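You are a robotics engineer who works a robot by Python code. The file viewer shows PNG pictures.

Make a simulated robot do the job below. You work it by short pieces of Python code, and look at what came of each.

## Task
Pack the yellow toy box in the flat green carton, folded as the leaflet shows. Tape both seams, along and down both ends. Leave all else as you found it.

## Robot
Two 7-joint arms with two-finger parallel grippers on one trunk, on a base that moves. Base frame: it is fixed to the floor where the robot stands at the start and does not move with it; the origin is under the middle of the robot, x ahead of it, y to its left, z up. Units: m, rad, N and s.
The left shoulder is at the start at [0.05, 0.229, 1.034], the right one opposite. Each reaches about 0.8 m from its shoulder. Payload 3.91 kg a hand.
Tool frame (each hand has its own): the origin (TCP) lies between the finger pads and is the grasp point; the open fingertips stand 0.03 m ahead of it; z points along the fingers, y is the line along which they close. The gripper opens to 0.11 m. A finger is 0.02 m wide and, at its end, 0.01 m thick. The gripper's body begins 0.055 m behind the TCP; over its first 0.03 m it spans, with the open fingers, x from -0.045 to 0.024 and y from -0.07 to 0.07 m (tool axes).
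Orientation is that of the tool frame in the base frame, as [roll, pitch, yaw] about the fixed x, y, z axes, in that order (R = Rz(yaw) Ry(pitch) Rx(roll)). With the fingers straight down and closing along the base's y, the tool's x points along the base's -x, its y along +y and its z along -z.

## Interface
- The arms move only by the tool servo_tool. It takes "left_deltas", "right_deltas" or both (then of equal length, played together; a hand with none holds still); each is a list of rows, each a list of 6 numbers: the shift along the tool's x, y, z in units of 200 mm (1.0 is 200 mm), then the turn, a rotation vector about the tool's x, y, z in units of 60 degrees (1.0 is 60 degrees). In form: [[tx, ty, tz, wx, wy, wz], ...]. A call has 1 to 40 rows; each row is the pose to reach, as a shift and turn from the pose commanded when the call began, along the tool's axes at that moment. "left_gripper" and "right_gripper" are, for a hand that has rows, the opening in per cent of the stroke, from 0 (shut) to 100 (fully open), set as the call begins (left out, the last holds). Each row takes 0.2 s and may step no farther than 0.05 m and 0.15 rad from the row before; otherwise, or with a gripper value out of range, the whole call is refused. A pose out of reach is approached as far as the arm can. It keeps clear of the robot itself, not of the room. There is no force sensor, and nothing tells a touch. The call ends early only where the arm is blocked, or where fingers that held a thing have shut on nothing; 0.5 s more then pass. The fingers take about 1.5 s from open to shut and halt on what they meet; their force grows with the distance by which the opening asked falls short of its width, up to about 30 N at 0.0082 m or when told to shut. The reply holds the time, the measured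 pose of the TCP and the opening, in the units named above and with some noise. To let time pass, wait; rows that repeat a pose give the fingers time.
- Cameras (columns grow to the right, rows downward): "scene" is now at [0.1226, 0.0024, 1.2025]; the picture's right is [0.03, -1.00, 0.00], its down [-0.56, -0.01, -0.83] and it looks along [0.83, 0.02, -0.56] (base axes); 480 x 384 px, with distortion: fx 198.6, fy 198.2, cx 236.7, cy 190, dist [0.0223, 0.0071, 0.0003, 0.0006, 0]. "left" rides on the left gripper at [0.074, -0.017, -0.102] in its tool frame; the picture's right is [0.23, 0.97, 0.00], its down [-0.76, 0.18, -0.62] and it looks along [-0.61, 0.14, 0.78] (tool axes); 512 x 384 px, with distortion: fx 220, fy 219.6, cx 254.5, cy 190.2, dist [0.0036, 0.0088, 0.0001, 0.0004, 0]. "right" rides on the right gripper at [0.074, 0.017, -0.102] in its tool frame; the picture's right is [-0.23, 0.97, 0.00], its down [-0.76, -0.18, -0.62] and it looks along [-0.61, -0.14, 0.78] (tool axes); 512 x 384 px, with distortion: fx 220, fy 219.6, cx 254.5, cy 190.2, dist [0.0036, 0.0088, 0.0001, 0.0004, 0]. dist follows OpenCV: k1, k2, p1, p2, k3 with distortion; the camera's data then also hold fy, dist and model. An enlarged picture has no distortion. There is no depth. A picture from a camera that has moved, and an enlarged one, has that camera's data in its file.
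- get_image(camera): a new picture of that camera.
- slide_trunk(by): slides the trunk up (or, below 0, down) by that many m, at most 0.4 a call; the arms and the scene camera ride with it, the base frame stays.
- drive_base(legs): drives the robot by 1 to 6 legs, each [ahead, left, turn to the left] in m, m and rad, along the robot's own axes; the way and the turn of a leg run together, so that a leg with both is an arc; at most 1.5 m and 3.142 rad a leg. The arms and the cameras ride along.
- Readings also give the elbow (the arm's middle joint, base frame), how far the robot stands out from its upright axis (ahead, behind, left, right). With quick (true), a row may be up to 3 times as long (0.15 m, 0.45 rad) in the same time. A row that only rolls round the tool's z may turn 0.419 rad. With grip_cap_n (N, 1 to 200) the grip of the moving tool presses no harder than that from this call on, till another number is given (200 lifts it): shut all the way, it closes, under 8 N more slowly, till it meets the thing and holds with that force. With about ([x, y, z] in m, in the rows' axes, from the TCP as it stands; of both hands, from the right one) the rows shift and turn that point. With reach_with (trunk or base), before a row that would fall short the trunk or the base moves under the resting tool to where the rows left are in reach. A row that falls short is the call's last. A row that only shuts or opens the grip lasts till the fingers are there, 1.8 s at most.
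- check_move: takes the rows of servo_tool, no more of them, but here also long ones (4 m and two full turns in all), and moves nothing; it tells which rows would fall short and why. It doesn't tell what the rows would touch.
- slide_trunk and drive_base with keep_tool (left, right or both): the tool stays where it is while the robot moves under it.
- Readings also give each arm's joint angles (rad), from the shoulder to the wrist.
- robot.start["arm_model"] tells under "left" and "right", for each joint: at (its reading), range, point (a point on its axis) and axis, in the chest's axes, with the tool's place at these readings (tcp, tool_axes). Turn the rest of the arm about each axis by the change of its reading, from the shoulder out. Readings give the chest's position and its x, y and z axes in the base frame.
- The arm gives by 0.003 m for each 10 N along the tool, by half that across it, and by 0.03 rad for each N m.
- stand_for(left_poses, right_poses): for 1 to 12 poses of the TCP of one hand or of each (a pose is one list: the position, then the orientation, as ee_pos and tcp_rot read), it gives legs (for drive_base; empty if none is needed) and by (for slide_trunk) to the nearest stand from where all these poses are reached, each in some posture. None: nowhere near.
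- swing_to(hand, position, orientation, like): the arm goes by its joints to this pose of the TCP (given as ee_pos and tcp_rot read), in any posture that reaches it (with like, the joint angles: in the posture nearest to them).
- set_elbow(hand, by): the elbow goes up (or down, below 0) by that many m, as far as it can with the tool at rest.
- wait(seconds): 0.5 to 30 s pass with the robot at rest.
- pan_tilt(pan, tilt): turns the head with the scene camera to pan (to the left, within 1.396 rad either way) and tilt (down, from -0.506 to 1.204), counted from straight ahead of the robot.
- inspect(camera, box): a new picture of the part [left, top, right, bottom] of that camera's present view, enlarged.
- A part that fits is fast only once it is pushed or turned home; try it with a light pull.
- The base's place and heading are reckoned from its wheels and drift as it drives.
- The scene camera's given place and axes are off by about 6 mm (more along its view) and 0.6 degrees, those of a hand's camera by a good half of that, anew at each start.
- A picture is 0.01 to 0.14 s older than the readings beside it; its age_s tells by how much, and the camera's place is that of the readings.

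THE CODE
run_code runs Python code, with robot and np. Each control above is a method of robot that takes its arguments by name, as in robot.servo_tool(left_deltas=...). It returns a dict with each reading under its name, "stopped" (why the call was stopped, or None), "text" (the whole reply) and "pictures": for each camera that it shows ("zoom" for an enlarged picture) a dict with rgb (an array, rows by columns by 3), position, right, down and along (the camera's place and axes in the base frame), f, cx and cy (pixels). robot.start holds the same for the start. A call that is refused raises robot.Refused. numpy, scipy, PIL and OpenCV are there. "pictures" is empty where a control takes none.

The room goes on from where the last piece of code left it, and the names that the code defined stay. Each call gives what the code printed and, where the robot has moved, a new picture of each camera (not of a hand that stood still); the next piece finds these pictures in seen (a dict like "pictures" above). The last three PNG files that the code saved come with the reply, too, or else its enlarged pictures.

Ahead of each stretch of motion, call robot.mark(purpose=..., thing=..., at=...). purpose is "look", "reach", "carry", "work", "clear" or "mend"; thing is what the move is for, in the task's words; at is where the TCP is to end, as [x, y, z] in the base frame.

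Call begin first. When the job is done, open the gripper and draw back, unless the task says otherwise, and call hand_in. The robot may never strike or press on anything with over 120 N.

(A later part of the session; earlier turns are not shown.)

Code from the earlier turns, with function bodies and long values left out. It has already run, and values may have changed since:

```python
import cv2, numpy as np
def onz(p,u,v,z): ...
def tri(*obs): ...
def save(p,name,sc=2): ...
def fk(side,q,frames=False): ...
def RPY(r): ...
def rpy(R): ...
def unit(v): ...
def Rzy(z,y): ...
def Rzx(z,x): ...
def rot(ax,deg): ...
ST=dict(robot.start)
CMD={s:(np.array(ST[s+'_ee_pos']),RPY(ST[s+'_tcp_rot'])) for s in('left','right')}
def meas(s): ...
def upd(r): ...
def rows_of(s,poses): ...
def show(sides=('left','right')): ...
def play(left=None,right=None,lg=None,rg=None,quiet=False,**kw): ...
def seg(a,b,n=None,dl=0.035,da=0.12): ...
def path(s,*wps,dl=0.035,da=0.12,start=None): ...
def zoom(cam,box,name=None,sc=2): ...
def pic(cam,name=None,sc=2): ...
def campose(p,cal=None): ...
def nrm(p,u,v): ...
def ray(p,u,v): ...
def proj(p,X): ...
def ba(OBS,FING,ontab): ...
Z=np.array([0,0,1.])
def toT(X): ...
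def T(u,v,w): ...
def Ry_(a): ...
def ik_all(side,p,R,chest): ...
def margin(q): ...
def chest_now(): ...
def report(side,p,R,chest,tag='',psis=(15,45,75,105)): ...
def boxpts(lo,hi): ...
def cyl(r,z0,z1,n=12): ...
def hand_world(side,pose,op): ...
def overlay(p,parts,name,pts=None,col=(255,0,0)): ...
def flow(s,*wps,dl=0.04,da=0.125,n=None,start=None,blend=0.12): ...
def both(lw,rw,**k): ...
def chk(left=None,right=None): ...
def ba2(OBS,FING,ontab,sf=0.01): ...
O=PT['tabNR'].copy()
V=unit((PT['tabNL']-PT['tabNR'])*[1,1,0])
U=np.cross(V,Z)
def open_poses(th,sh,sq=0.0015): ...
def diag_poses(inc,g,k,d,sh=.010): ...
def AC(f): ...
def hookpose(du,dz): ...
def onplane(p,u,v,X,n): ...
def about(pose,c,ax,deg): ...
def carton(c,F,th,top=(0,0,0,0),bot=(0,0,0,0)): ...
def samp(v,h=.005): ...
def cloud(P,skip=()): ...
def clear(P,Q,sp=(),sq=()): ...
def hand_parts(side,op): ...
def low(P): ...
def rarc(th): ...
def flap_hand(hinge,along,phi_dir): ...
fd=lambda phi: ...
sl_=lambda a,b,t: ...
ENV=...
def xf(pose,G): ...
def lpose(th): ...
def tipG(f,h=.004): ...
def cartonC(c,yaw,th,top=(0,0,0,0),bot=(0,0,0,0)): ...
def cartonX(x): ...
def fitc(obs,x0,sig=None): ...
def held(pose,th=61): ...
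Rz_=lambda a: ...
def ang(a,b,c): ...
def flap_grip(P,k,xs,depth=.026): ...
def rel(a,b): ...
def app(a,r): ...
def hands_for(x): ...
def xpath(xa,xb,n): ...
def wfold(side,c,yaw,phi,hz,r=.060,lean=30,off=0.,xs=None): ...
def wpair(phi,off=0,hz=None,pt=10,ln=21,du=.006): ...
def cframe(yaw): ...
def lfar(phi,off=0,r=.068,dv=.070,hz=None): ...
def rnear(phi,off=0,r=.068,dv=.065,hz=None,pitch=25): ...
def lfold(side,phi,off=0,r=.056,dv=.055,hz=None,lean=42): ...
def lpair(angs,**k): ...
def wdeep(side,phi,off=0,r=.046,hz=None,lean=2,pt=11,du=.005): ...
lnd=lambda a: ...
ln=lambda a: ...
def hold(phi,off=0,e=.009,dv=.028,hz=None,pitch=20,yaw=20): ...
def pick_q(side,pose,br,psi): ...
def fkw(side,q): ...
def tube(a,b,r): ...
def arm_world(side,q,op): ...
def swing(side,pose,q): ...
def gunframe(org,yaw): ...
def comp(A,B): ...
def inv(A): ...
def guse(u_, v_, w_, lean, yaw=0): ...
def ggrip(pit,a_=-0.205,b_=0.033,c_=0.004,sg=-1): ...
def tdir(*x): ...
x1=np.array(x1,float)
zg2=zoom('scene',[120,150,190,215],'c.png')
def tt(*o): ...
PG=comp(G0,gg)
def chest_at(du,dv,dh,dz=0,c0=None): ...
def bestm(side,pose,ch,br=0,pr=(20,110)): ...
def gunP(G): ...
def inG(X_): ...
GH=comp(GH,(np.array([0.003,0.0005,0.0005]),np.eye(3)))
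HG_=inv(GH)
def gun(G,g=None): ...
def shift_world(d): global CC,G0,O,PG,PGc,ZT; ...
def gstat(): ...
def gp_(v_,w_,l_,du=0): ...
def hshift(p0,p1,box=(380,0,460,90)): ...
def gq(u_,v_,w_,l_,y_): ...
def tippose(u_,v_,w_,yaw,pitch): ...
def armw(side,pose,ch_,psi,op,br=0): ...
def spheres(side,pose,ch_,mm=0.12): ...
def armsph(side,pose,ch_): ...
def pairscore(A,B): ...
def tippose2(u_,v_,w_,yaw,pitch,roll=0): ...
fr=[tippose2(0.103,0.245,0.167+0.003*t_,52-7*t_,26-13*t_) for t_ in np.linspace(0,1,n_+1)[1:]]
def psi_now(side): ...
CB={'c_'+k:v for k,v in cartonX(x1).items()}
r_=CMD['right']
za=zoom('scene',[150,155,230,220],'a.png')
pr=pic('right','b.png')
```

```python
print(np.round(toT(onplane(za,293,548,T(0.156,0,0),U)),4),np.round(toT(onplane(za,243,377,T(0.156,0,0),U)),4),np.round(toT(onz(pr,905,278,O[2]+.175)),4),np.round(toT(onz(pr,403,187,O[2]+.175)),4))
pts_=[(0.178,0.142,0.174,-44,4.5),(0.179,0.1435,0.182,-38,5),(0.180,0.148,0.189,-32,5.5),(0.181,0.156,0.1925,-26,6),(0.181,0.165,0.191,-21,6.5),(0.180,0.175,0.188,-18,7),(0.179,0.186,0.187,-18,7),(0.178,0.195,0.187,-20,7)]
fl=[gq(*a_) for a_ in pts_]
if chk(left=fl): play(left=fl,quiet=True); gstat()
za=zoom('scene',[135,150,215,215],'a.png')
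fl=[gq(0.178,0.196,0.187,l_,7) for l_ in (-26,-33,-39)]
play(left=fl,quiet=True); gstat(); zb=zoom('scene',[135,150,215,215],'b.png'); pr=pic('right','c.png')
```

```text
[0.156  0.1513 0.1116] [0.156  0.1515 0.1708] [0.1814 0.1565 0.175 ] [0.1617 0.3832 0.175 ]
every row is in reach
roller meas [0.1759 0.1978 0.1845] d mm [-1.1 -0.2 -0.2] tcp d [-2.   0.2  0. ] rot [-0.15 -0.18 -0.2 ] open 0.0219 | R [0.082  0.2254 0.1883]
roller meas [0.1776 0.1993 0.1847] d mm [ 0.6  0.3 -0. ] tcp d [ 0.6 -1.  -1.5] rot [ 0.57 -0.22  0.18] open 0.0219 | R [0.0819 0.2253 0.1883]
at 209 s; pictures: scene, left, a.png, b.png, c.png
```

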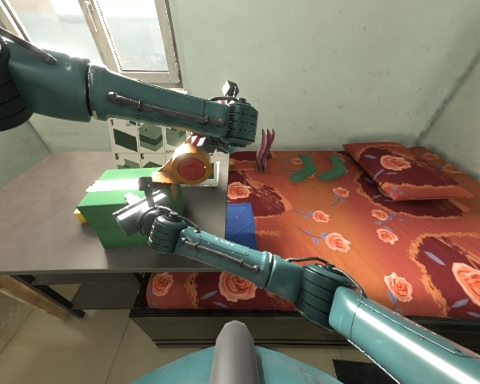

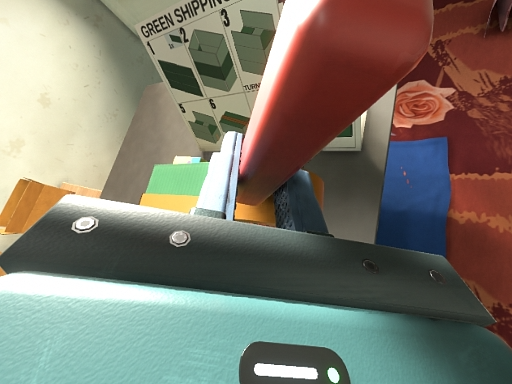

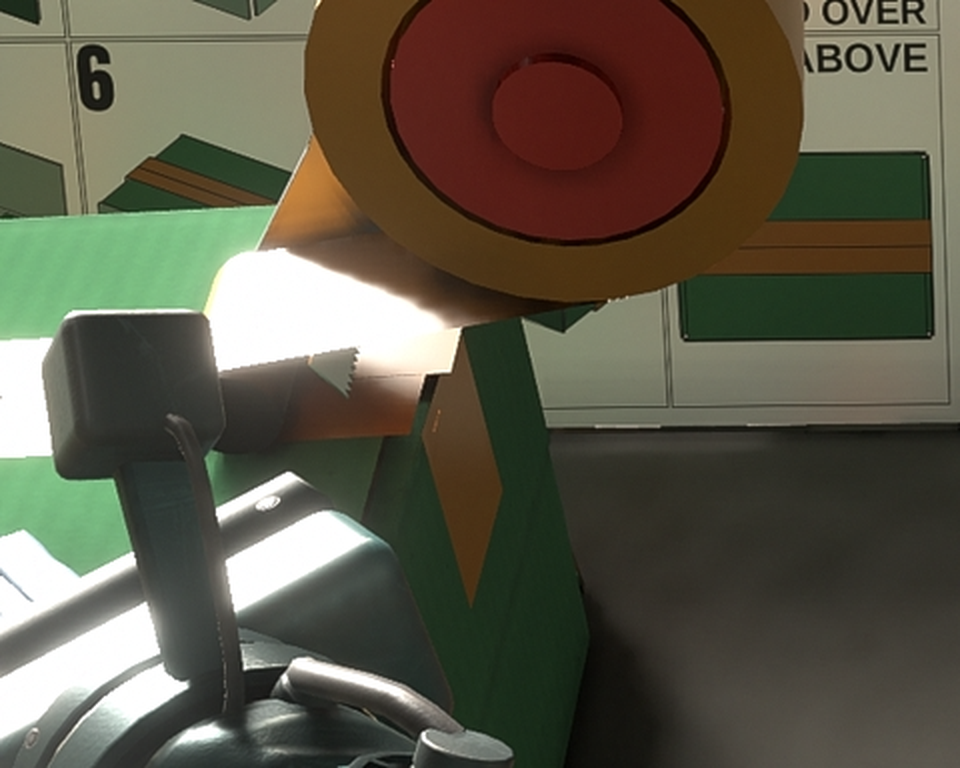

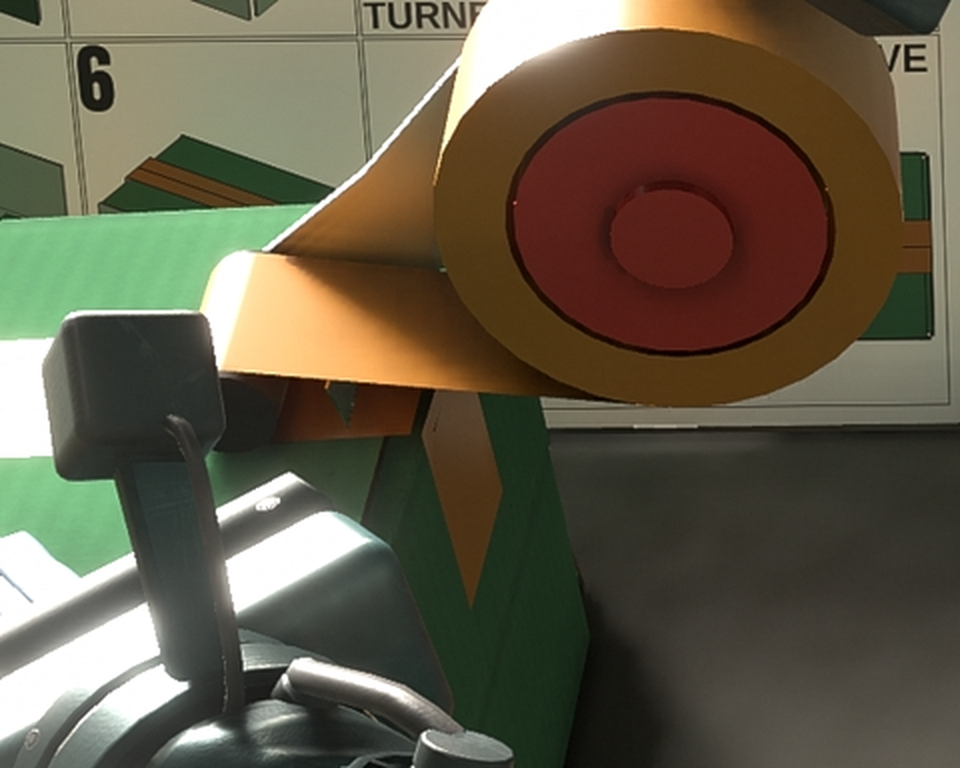

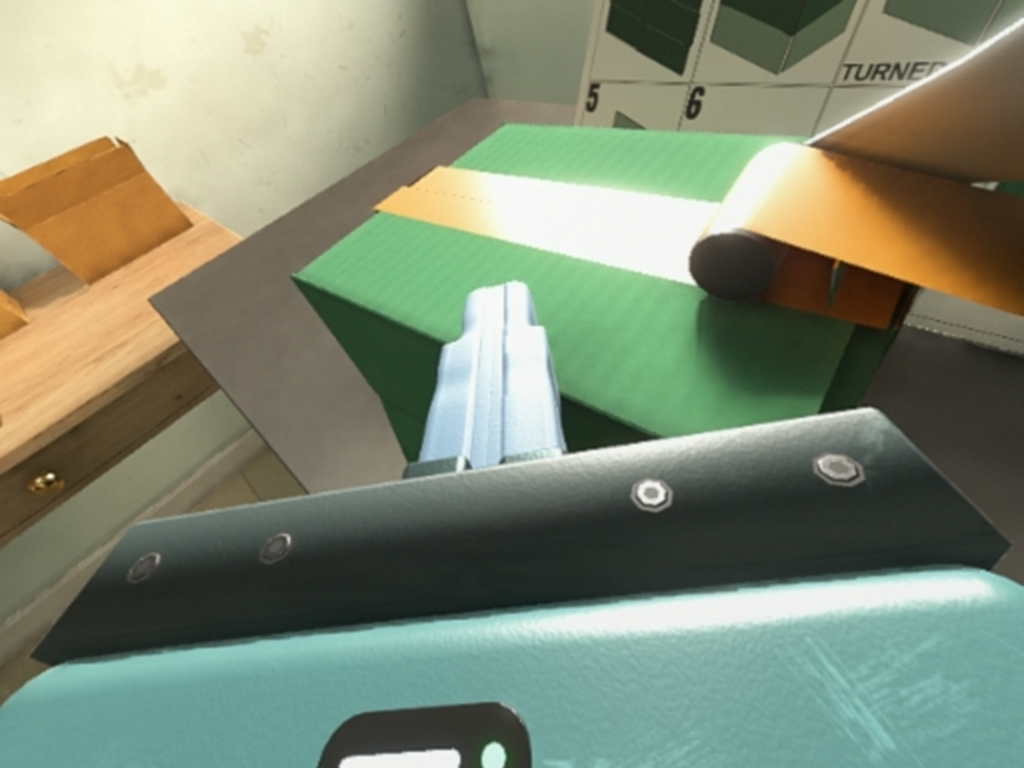

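```python
fl=[gq(0.178,0.196,0.187,-45,7),gq(0.178,0.196,0.1875,-50,7),gq(0.178,0.196,0.1885,-54,7)]
play(left=fl,quiet=True); gstat(); zb=zoom('right',[330,60,470,175],'a.png')
fl=[gq(0.178,0.200,0.190,-54,7),gq(0.178,0.204,0.197,-52,7),gq(0.178,0.208,0.210,-47,7)]
play(left=fl,quiet=True); gstat(); zb=zoom('scene',[135,150,215,215],'b.png'); pr=pic('right','c.png')
```

```text
roller meas [0.1766 0.1982 0.188 ] d mm [-0.4 -0.8  1.8] tcp d [-1.6 -1.5  0.6] rot [ 0.42 -0.32 -0.2 ] open 0.0219 | R [0.0819 0.2247 0.1883]
roller meas [0.1786 0.2099 0.205 ] d mm [ 1.6 -1.1 -2.7] tcp d [ 0.3 -0.5 -1.8] rot [-0.3  -0.19 -0.31] open 0.0219 | R [0.082  0.2254 0.1883]
at 211 s; pictures: scene, left, a.png, b.png, c.png
```

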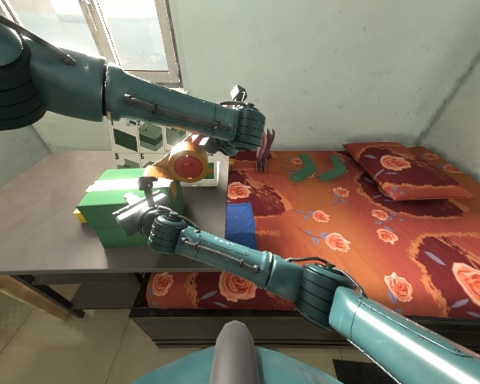

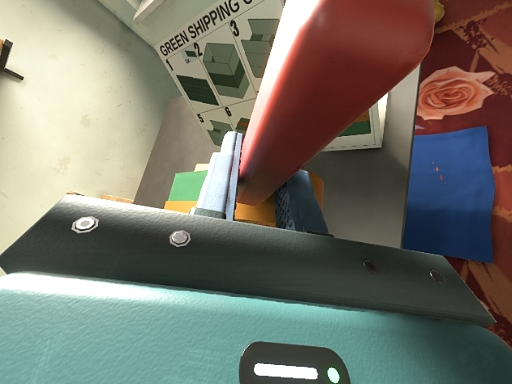

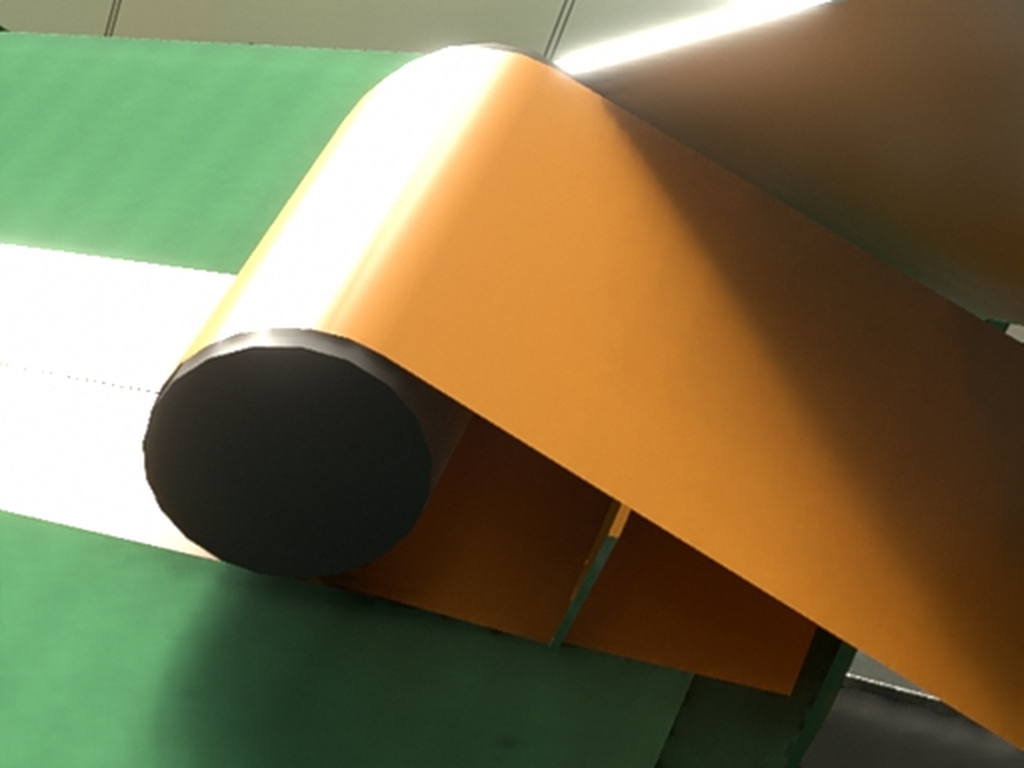

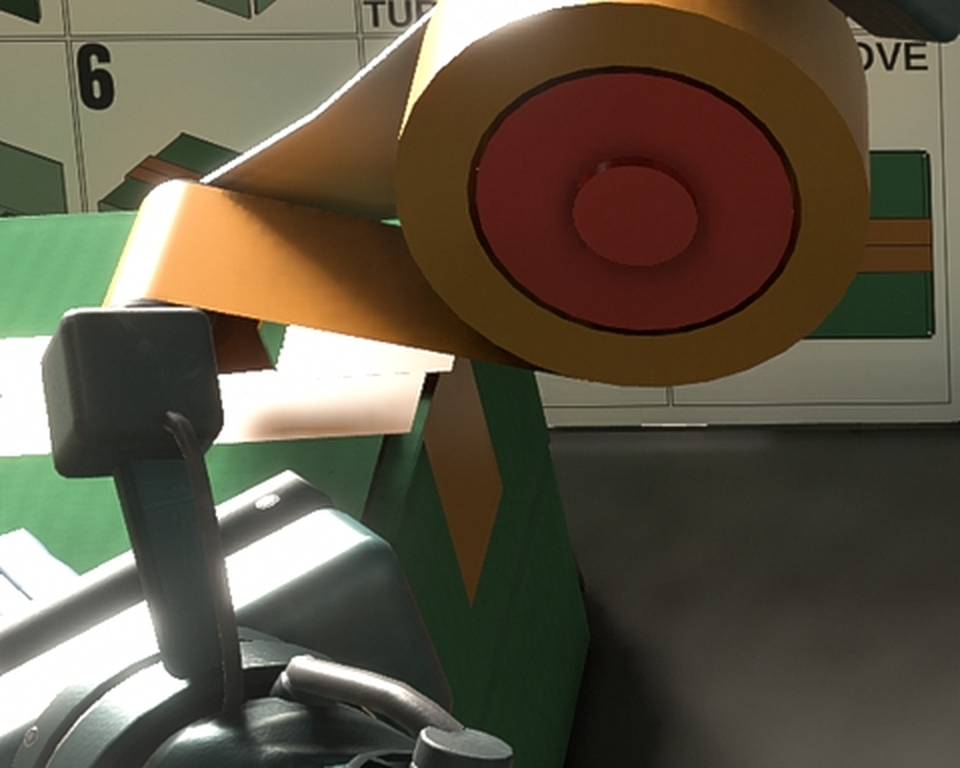

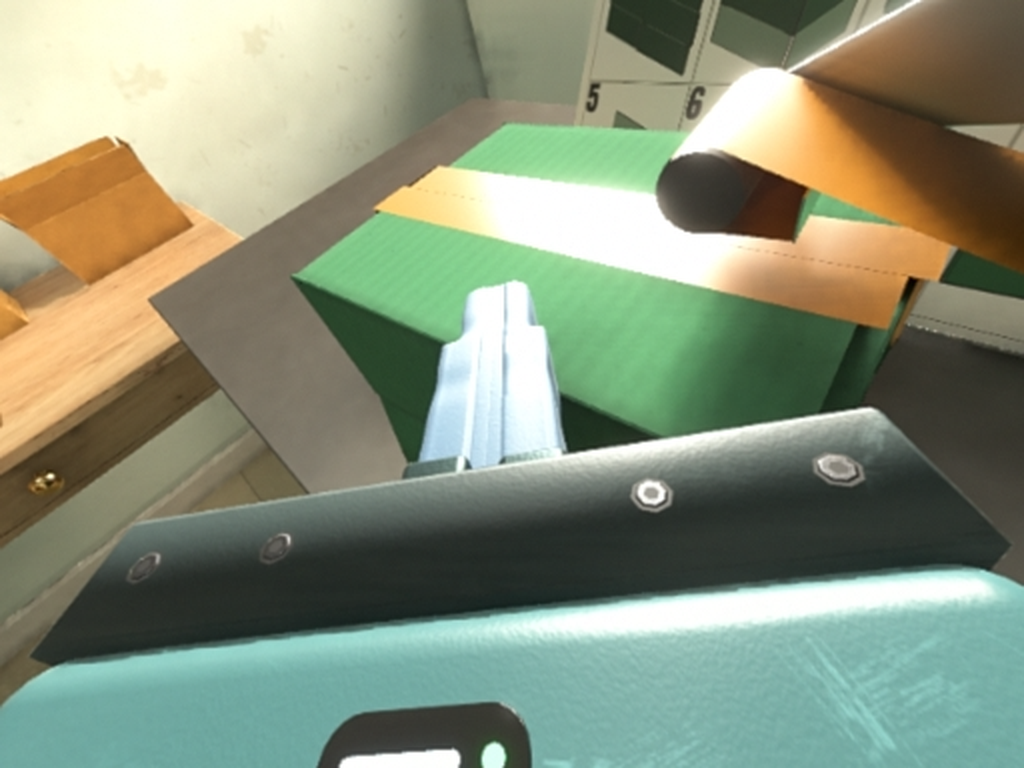

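```python
bx=toT(np.array([*ST['robot x, y, heading'][:2],O[2]])); print(bx)
DU,DV=-0.333-bx[0],0.255-bx[1]; print(DU,DV)
Rside=Rzx(tdir(-0.13,1,0),tdir(-1,-0.13,0))
Rpre=(T(0.155-DU,0.07-DV,0.125),Rside)
r_=CMD['right']
wr=[(r_[0]+0.022*Z,r_[1]),(r_[0]+0.04*Z-0.02*U-0.03*V,r_[1]),(T(0.06,0.03,0.19),sl_(r_[1],Rside,0.5)),Rpre]
wl=[gq(0.175,0.21,0.25,-30,5),gq(0.16,0.19,0.27,0,3),gq(0.14,0.13,0.27,30,0)]
fl,fr=both(wl,wr); print(len(fl),chk(left=fl,right=fr))
x1[:7]=[171,266,126,0,0,6,87.6]; CB={'c_'+k:v for k,v in cartonX(x1).items()}
for a_,b_ in list(zip(fl,fr))[::2]:
    Hr=hand_world('right',b_,0); print(np.round(toT(comp(a_,GH)[0]),3),np.round(toT(b_[0]),3),clear(gunP(comp(a_,GH)),{**Hr,**CB}),clear(hand_world('left',a_,.022),Hr),clear(Hr,CB))
```

```text
[-0.4131 -0.0386  0.    ]
0.08006315304573802 0.2935572297994174
Traceback (most recent call last):
  File "code142", line 8, in <module>
    fl,fr=both(wl,wr); print(len(fl),chk(left=fl,right=fr))
                                     ~~~^^^^^^^^^^^^^^^^^^
  File "code15", line 30, in chk
    if t: t=list(t)+[t[-1]]*(n-len(t));a[s+'_deltas']=[[float(x) for x in r] for r in rows_of(s,t[::-1][::st][::-1])]
                                                                                      ~~~~~~~^^^^^^^^^^^^^^^^^^^^^^^
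  File "code4", line 36, in rows_of
    return [list(R0.T@(p-p0)/0.2)+list(Rot.from_matrix(R0.T@R).as_rotvec()/np.radians(60)) for p,R in poses]
                                                                                               ^^^
ValueError: not enough values to unpack (expected 2, got 1)
at 211 s; pictures: none, as the robot has not moved
```

```python
B_=both(wl,wr); fl,fr=B_['left'],B_['right']; print(len(fl),chk(**B_))
x1[:7]=[171,266,126,0,0,6,87.6]; CB={'c_'+k:v for k,v in cartonX(x1).items()}
for a_,b_ in list(zip(fl,fr))[::2]:
    Hr=hand_world('right',b_,0); print(np.round(toT(comp(a_,GH)[0]),3),np.round(toT(b_[0]),3),clear(gunP(comp(a_,GH)),{**Hr,**CB}),clear(hand_world('left',a_,.022),Hr),clear(Hr,CB))
```

```text
every row is in reach
18 True
[0.177 0.212 0.212] [0.083 0.222 0.194] 2 tape/c_t0 >60 3 f+tip/c_t0
[0.175 0.214 0.233] [0.065 0.178 0.215] 31 tape/c_t2 >60 26 f+tip/c_t0
[0.172 0.212 0.247] [0.063 0.134 0.207] 54 tape/c_t2 >60 26 f+tip/c_t0
[0.168 0.207 0.25 ] [0.062 0.091 0.2  ] >60 >60 44 f-tip/c_w0
[0.163 0.2   0.257] [0.061 0.047 0.193] >60 >60 >60
[0.158 0.19  0.265] [ 0.062 -0.011  0.18 ] >60 >60 >60
[0.153 0.172 0.261] [ 0.066 -0.078  0.162] >60 >60 >60
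[0.147 0.153 0.261] [ 0.07  -0.145  0.145] >60 >60 >60
[0.14  0.136 0.266] [ 0.074 -0.212  0.128] >60 >60 >60
at 211 s; pictures: scene
```

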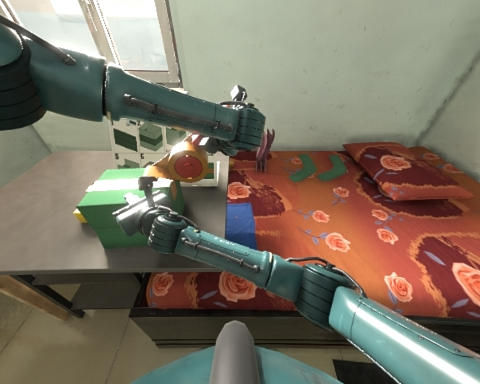

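```python
wl=[gq(0.175,0.21,0.25,-30,5),gq(0.16,0.205,0.27,0,3),gq(0.14,0.19,0.27,40,0)]
B_=both(wl,wr)
robot.mark(purpose='carry',thing='tape gun',at=list(map(float,PG[0])))
if chk(**B_):
    play(**B_,rg=28)
    pr=pic('right','b.png'); zs=zoom('scene',[60,150,220,280],'c.png')
    off_={s_:comp(inv(meas(s_)),CMD[s_]) for s_ in CMD}
    r=robot.drive_base(legs=[[DU,DV,0]]); upd(r); print(r['stopped'])
    for s_ in CMD: CMD[s_]=comp(meas(s_),off_[s_])
    show(); pl=pic('left','a.png')
```

```text
every row is in reach
left p [ 0.5854 -0.1359  1.2823] err mm [-1.8  0.3 -0.7] rot err [0.1 0.  0.1] open 0.0219 q [1.963, 1.344, -1.58, 1.817, 1.676, -0.808, -2.255] elb [0.1567, 0.003, 1.2648]
right p [ 0.59   -0.6609  0.9672] err mm [-4.6 -1.   2.9] rot err [-0.1 -0.  -0.1] open 0.0307 q [1.358, 0.721, -2.21, 1.072, -2.752, -1.443, -0.763] elb [0.4256, -0.922, 1.1728]
t 216.2 chest [0.09, -0.5358, 1.232] base [0.0881, -0.534, 0.124] stopped None
None
left p [0.6282 0.169  1.2837] err mm [-1.8  0.3 -0.7] rot err [0.1 0.  0.1] open 0.0219 q [1.962, 1.344, -1.58, 1.819, 1.674, -0.806, -2.255] elb [0.2001, 0.3056, 1.2664]
right p [ 0.6326 -0.357   0.9666] err mm [-4.6 -1.   2.9] rot err [-0.1 -0.  -0.1] open 0.0307 q [1.356, 0.719, -2.21, 1.068, -2.752, -1.445, -0.763] elb [0.4721, -0.6175, 1.1717]
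t 219.3 chest [0.1326, -0.2324, 1.2319] base [0.134, -0.2318, 0.124] stopped None
at 219 s; pictures: scene, right, left, b.png, c.png, a.png
```

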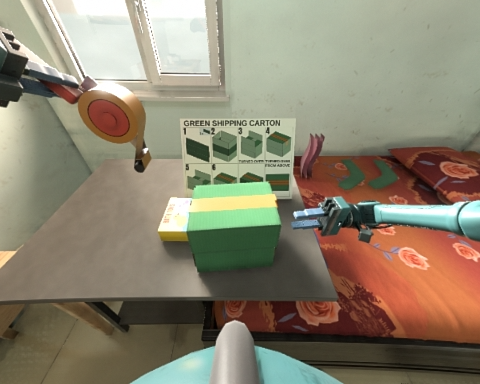

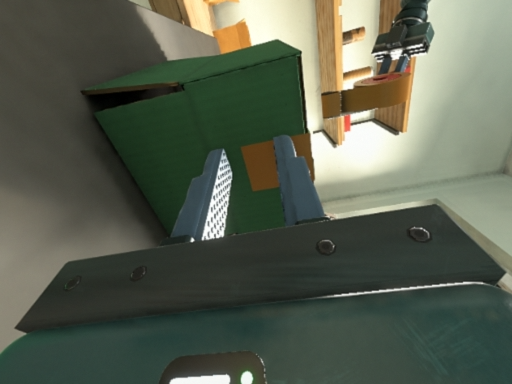

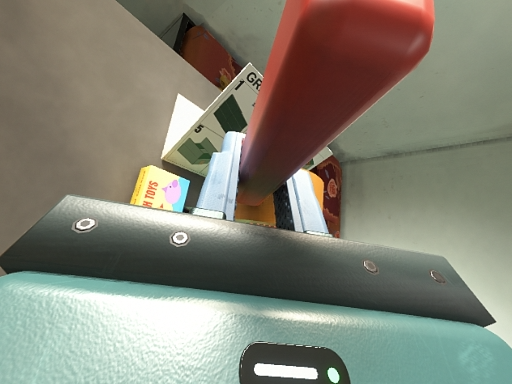

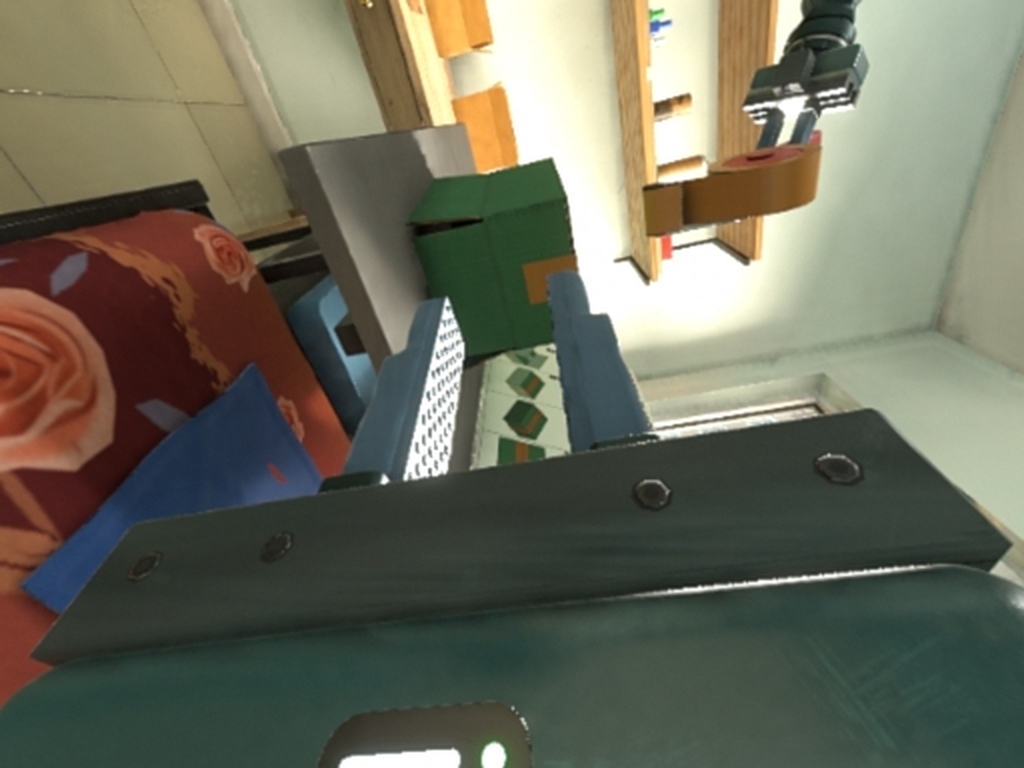

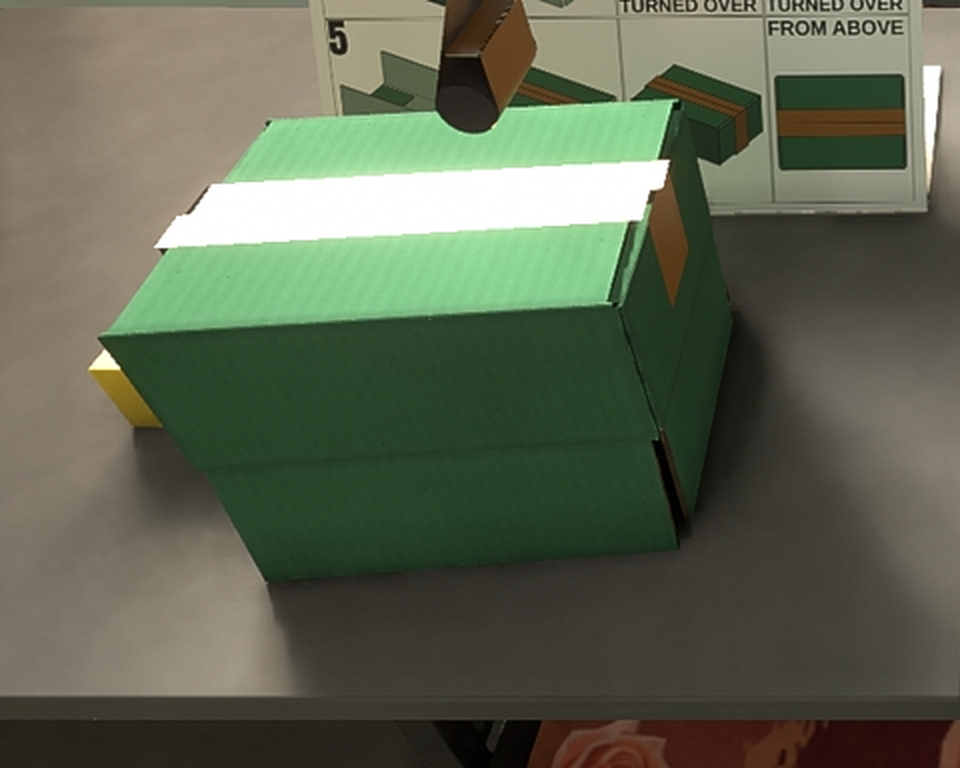

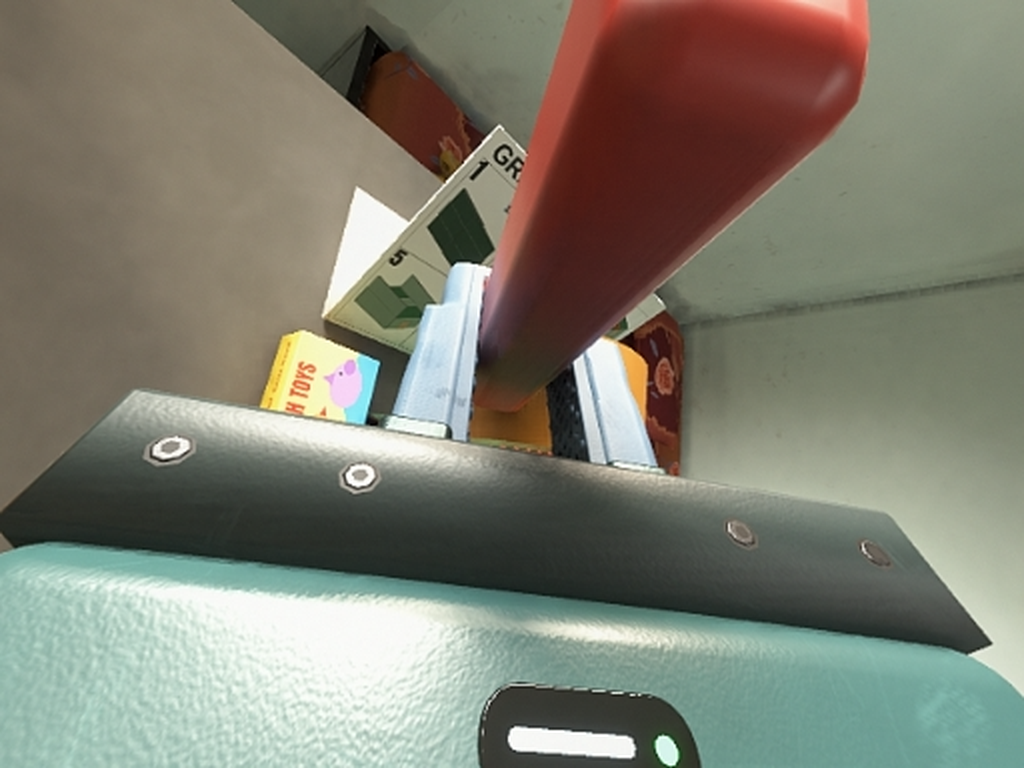

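```python
za=zoom('scene',[270,170,370,310],'a.png'); overlay(za,ENV,'a.png')
zb=zoom('scene',[145,165,295,285],'b.png'); overlay(zb,{**ENV,**cartonX(x1)},'b.png')
zc=zoom('scene',[165,105,315,215],'c.png'); overlay(zc,ENV,'c.png')
```

```text
at 219 s; pictures: a.png, b.png, c.png
```

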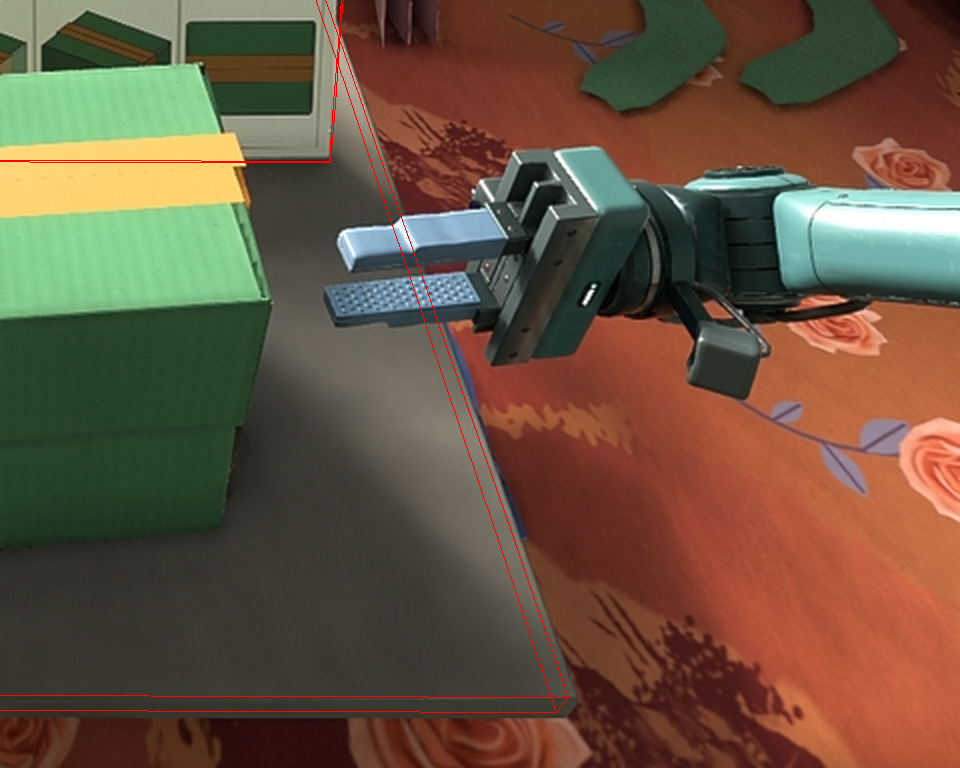

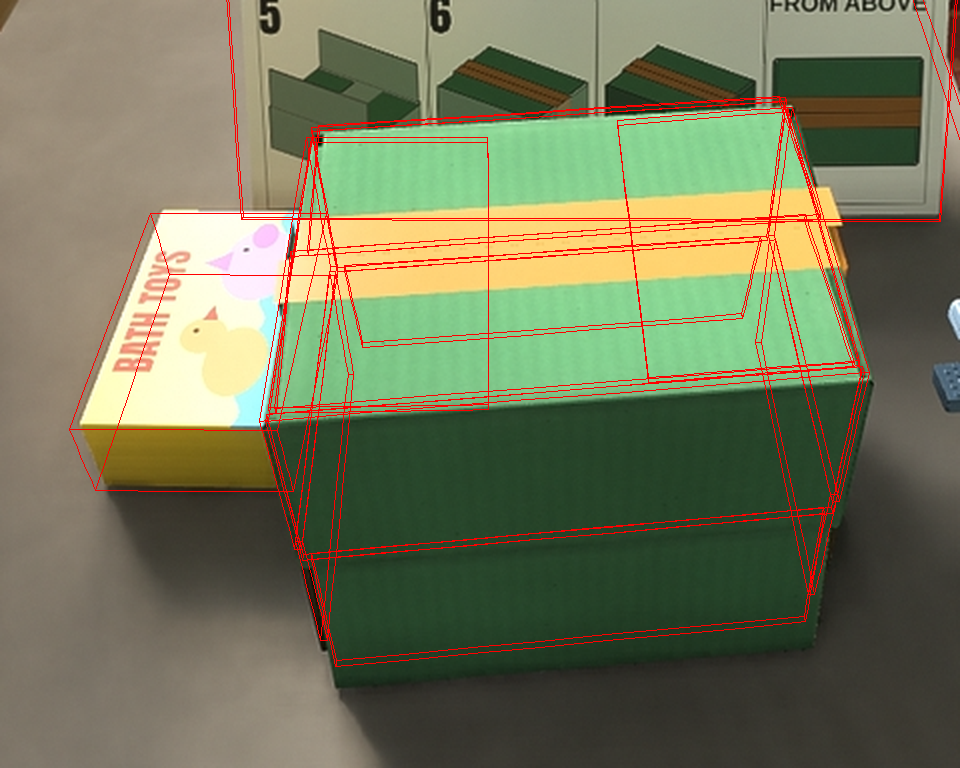

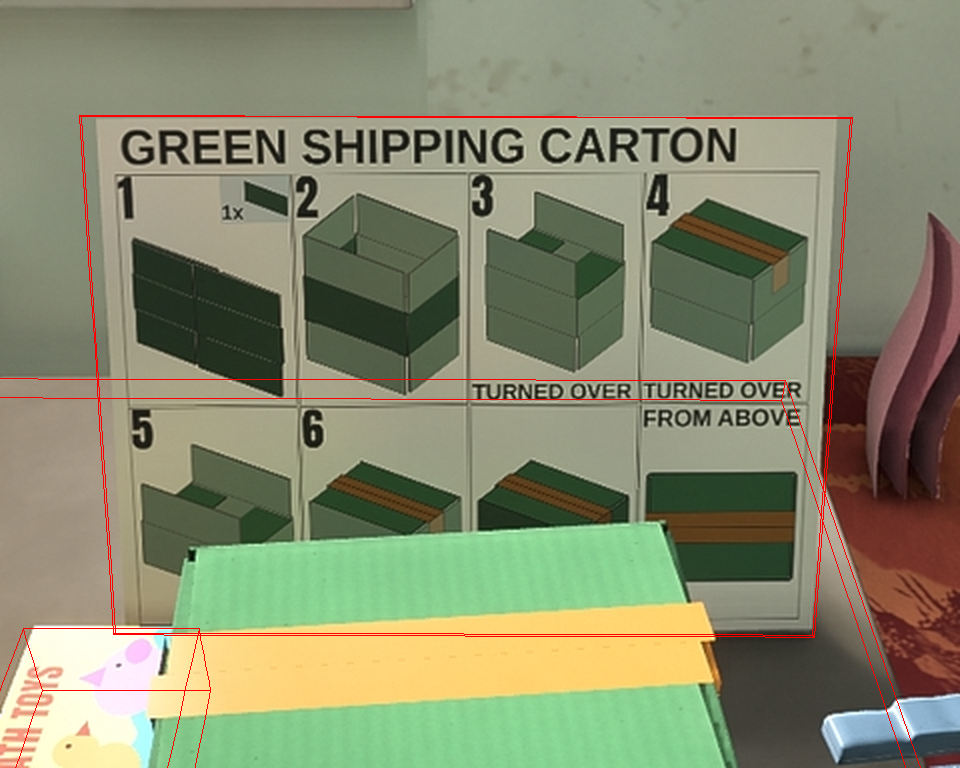

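```python
a_=onz(zg2,540,568,O[2]+.05)+np.array([0.0018,0.0034,0]); b_=onz(zb,163,210,O[2]+.05); print(np.round(toT(a_),4),np.round(toT(b_),4),np.round(toT(onz(za,578,697,O[2])),4))
shift_world(np.array([0.0005,-0.003,0]))
def campred(side,pose,p0):
    m=meas(side); M=comp(pose,inv(m)); q=dict(p0)
    q['position']=M[0]+M[1]@np.array(p0['position'])
    for k in('right','down','along'): q[k]=M[1]@np.array(p0[k])
    return q
print([k for k in pl.keys()])
Pm=comp(guse(0.21,0.40,0.25,75),HG_)
ENVa={**ENV,**{'c_'+k:v for k,v in cartonX(x1).items()}}
for tc_,f_ in [((0.21,0.62,0.30),0.2),((0.21,0.63,0.27),0.3),((0.20,0.63,0.25),0.35),((0.2,0.64,0.25),0.25)]:
    P_=(T(*tc_),sl_(Pm[1],PG[1],f_)); M=comp(meas('left'),inv(P_))
    print(tc_,f_,[np.round(np.ravel(proj(pl,M[0]+M[1]@T(u_,0.378,w_)))) for u_,w_ in((.185,.11),(.185,.17),(.135,.11))],clear(gunP(comp(P_,GH)),ENVa))
```

```text
[0.3163 0.4961 0.05  ] [0.3156 0.4943 0.05  ] [ 0.0001 -0.0044  0.    ]
['position', 'right', 'down', 'along', 'f', 'cx', 'cy', 'fy', 'dist', 'model', 'age_s', 'rgb', 'cam']
(0.21, 0.62, 0.3) 0.2 [array([146., 450.]), array([233., 485.]), array([ 83., 523.])] >60
(0.21, 0.63, 0.27) 0.3 [array([100., 457.]), array([191., 507.]), array([  4., 531.])] >60
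(0.2, 0.63, 0.25) 0.35 [array([ 96., 450.]), array([187., 509.]), array([-11., 522.])] >60
(0.2, 0.64, 0.25) 0.25 [array([194., 472.]), array([275., 511.]), array([131., 542.])] >60
at 219 s; pictures: none, as the robot has not moved
```

```python
print(np.round(toT(meas('left')[0]),3)); ch=chest_now()
for tc_,l_,y_,f_ in [((0.15,0.62,0.27),70,0,0.1),((0.14,0.62,0.25),75,0,0.2),((0.16,0.62,0.25),75,0,0.0),((0.18,0.62,0.27),75,-10,0.0),((0.16,0.63,0.29),72,-8,0.0)]:
    P_=(T(*tc_),sl_(comp(guse(0,0,0,l_,y_),HG_)[1],PG[1],f_)); M=comp(meas('left'),inv(P_))
    print(tc_,f_,[np.round(np.ravel(proj(pl,M[0]+M[1]@T(u_,0.378,w_)))) for u_,w_ in((.185,.11),(.185,.17),(.135,.11))],clear(gunP(comp(P_,GH)),ENVa),bestm('left',P_,ch))
```

```text
[0.206 0.599 0.444]
(0.15, 0.62, 0.27) 0.1 [array([333., 408.]), array([401., 425.]), array([307., 466.])] 45 roller/c_t0 (0.49, 21)
(0.14, 0.62, 0.25) 0.2 [array([280., 396.]), array([353., 428.]), array([238., 454.])] 52 roller/c_w3 (0.42, 21)
(0.16, 0.62, 0.25) 0.0 [array([375., 406.]), array([444., 415.]), array([362., 465.])] 41 roller/c_w3 (0.64, 105)
(0.18, 0.62, 0.27) 0.0 [array([357., 377.]), array([425., 385.]), array([347., 436.])] 41 roller/c_w3 (0.32, 108)
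(0.16, 0.63, 0.29) 0.0 [array([361., 369.]), array([424., 375.]), array([351., 424.])] 59 roller/c_w3 (0.38, 21)
at 219 s; pictures: none, as the robot has not moved
```

```python
Pv=(T(0.18,0.625,0.28),comp(guse(0,0,0,81,-11),HG_)[1]); M=comp(meas('left'),inv(Pv))
print([np.round(np.ravel(proj(pl,M[0]+M[1]@T(u_,0.378,w_)))) for u_,w_ in((.185,.11),(.185,.17),(.135,.11))])
fl=flow('left',Pv,dl=0.03,da=0.11); print([clear(gunP(comp(p_,GH)),ENVa) for p_ in fl[-4:]])
if chk(left=fl): play(left=fl)
pl=pic('left','a.png'); zl=zoom('left',[110,130,230,220],'b.png')
```

```text
[array([312., 361.]), array([383., 372.]), array([301., 421.])]
['>60', '>60', '57 roller/c_w3', '55 roller/c_w3']
every row is in reach
left p [0.5972 0.1933 1.1153] err mm [-1.7  1.2 -4. ] rot err [ 0.3 -0.3  0.3] open 0.0219 q [0.284, 0.576, 0.403, 1.649, 1.717, -1.276, -2.656] elb [0.2197, 0.1856, 0.992]
t 223.4 chest [0.1325, -0.2345, 1.2322] base [0.134, -0.232, 0.124] stopped None
at 223 s; pictures: scene, left, a.png, b.png
```

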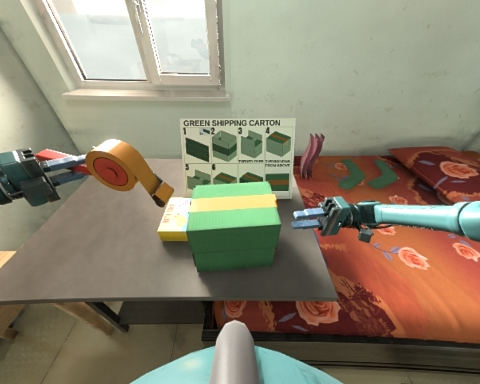

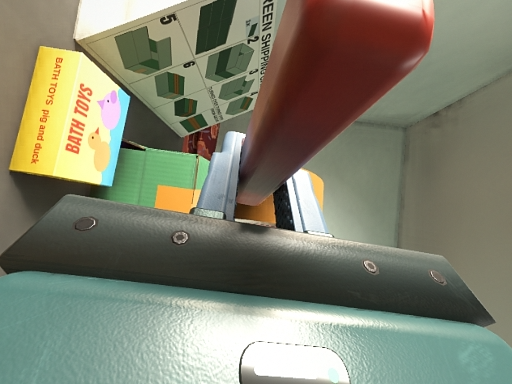

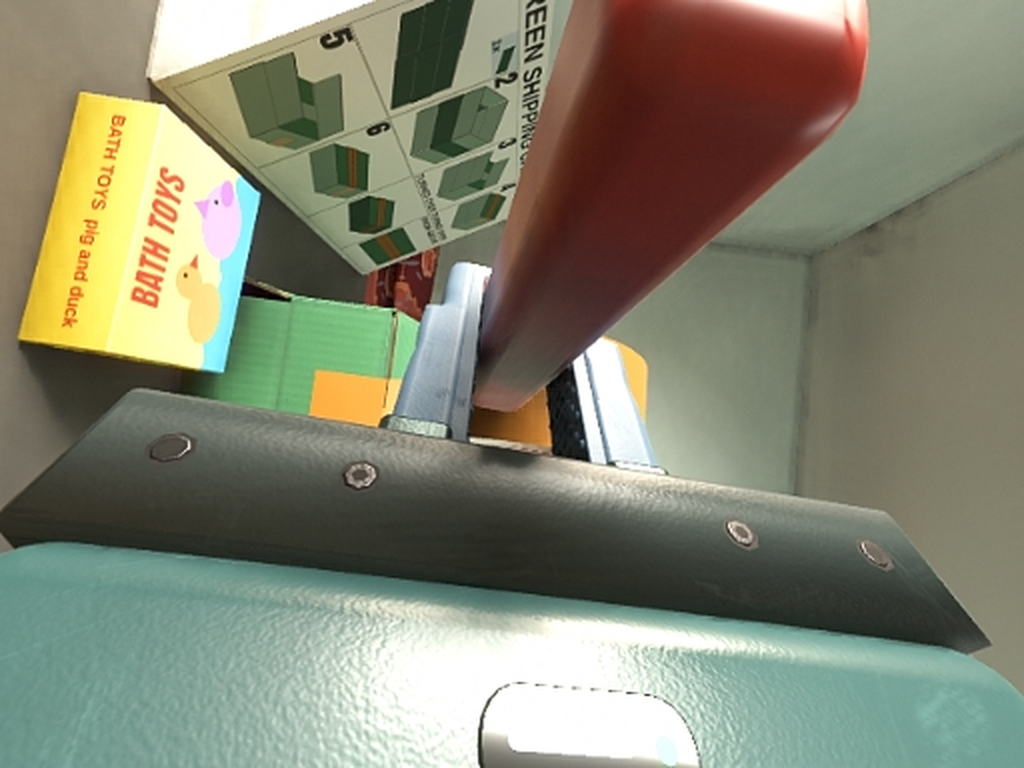

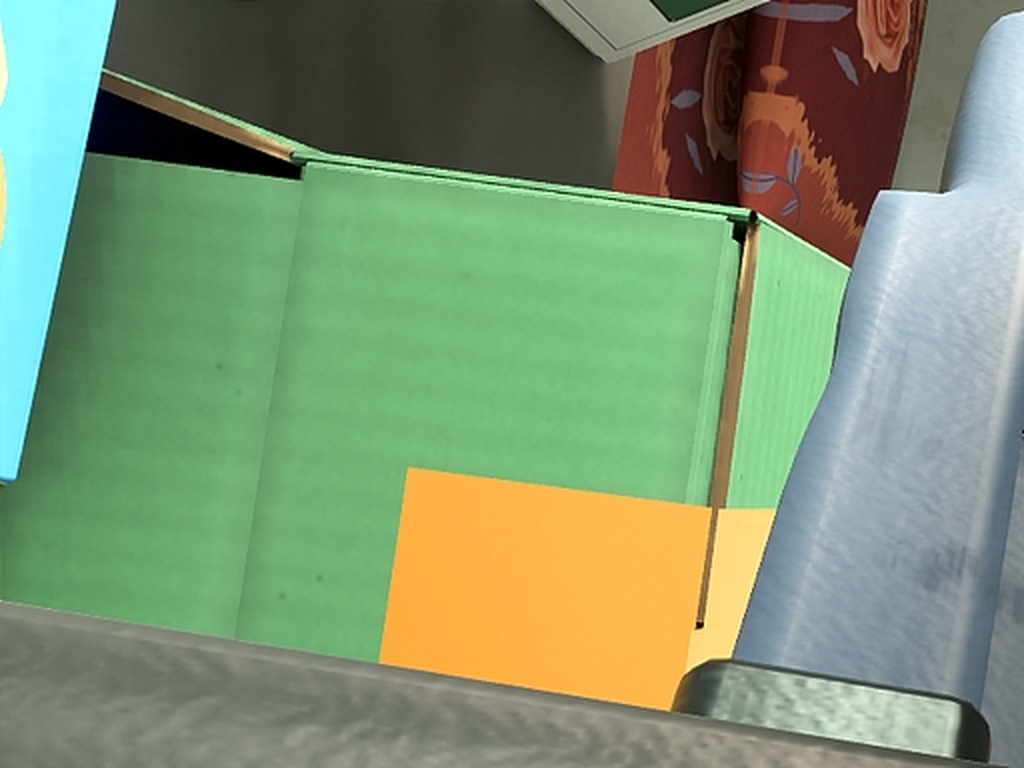

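```python
l_=CMD['left']
m1=(T(0.225,0.625,0.235),sl_(l_[1],PG[1],0.62)); m2=(T(0.30,0.595,0.14),sl_(l_[1],PG[1],0.97))
fl=flow('left',m1,m2,(PG[0]+0.035*Z-0.008*U,PG[1]),(PG[0]+0.012*Z,PG[1]),dl=0.03,da=0.11)
print([clear(gunP(comp(p_,GH)),ENVa) for p_ in fl[::2]])
if chk(left=fl): play(left=fl)
Gn=comp(meas('left'),GH); zg4=zoom('scene',[125,145,205,215],'c.png'); overlay(zg4,gun(Gn),'c.png')
```

```text
['57 roller/c_t3', '>60', '>60', '>60', '>60', '>60', '>60', '>60', '47 roller/leaf', '52 roller/leaf', '>60', '>60', '41 plate/table', '10 plate/table']
every row is in reach
left p [0.7964 0.1559 0.8864] err mm [-1.6  1.  -1.9] rot err [-0.3  0.1  0.1] open 0.0219 q [0.871, 0.045, 0.206, 0.749, -0.042, -0.995, -0.14] elb [0.4001, 0.0505, 1.0492]
t 229.5 chest [0.1328, -0.2344, 1.2323] base [0.134, -0.232, 0.124] stopped None
at 230 s; pictures: scene, left, c.png
```

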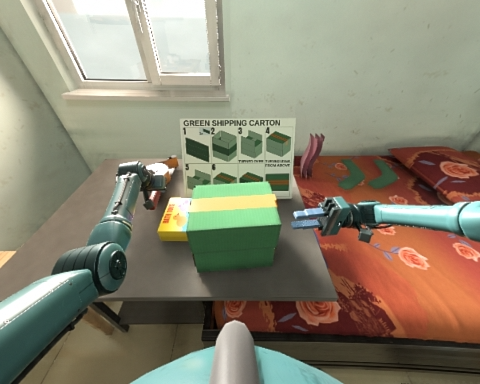

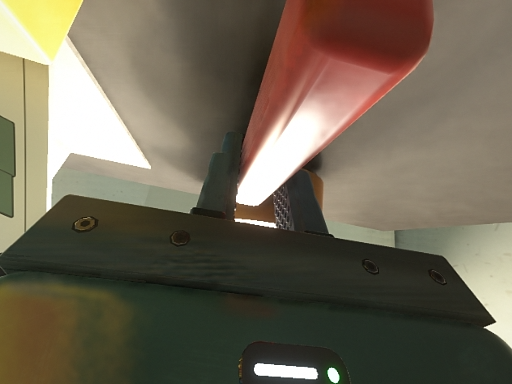

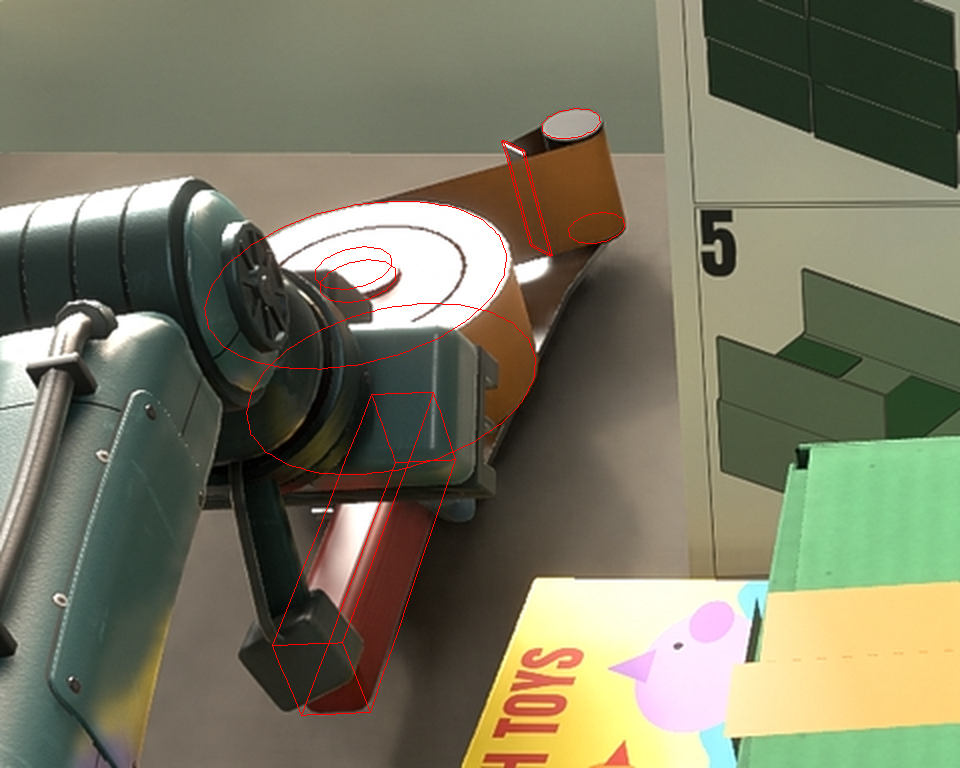

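```python
for nm_,u_,v_,w_ in [('NL',263,425,.174),('NR',873,382,.174),('FL',320,131,.173),('FR',792,106,.173),('b0L',338,688,0),('b0R',812,648,0)]:
    print(nm_,np.round(toT(onz(zb,u_,v_,O[2]+w_)),4))
pr=pic('right')
obs=[(zb,'w0',1,263,425),(zb,'w0',5,873,382),(zb,'w2',5,318,131),(zb,'w2',1,792,106),(zb,'b0',1,338,688),(zb,'b0',5,812,648),(zl,'w2',5,755,212),(zl,'w2',4,293,153),(zb,'w0',4,839,526)]
o_=fitc(obs,x1); print(o_ if not isinstance(o_,tuple) else o_[0])
x2=np.array(o_ if not isinstance(o_,tuple) else o_[0]); overlay(pr,cartonX(x2),'a.png'); overlay(zb,cartonX(x2),'b.png')
```

```text
NL [0.0733 0.3734 0.174 ]
NR [0.0936 0.1522 0.174 ]
FL [0.2382 0.3796 0.173 ]
FR [0.2574 0.1626 0.173 ]
b0L [0.0626 0.3671 0.    ]
b0R [0.082  0.1557 0.    ]
centre [166.7 267.4 125.1] rot [-0.4  1.   5. ] theta 88.0 top [90. 93. 90. 93.] bot [ -7.3   0.  -12.   -0.3] res [0.7 1.  0.9 0.3 0.4 0.7 0.4 0.8 0.1]
[166.6739 267.3593 125.0818  -0.3519   0.9586   5.023   87.9649  90.
  93.      90.      93.      -7.3288   0.     -12.      -0.3288]
at 230 s; pictures: a.png, b.png
```

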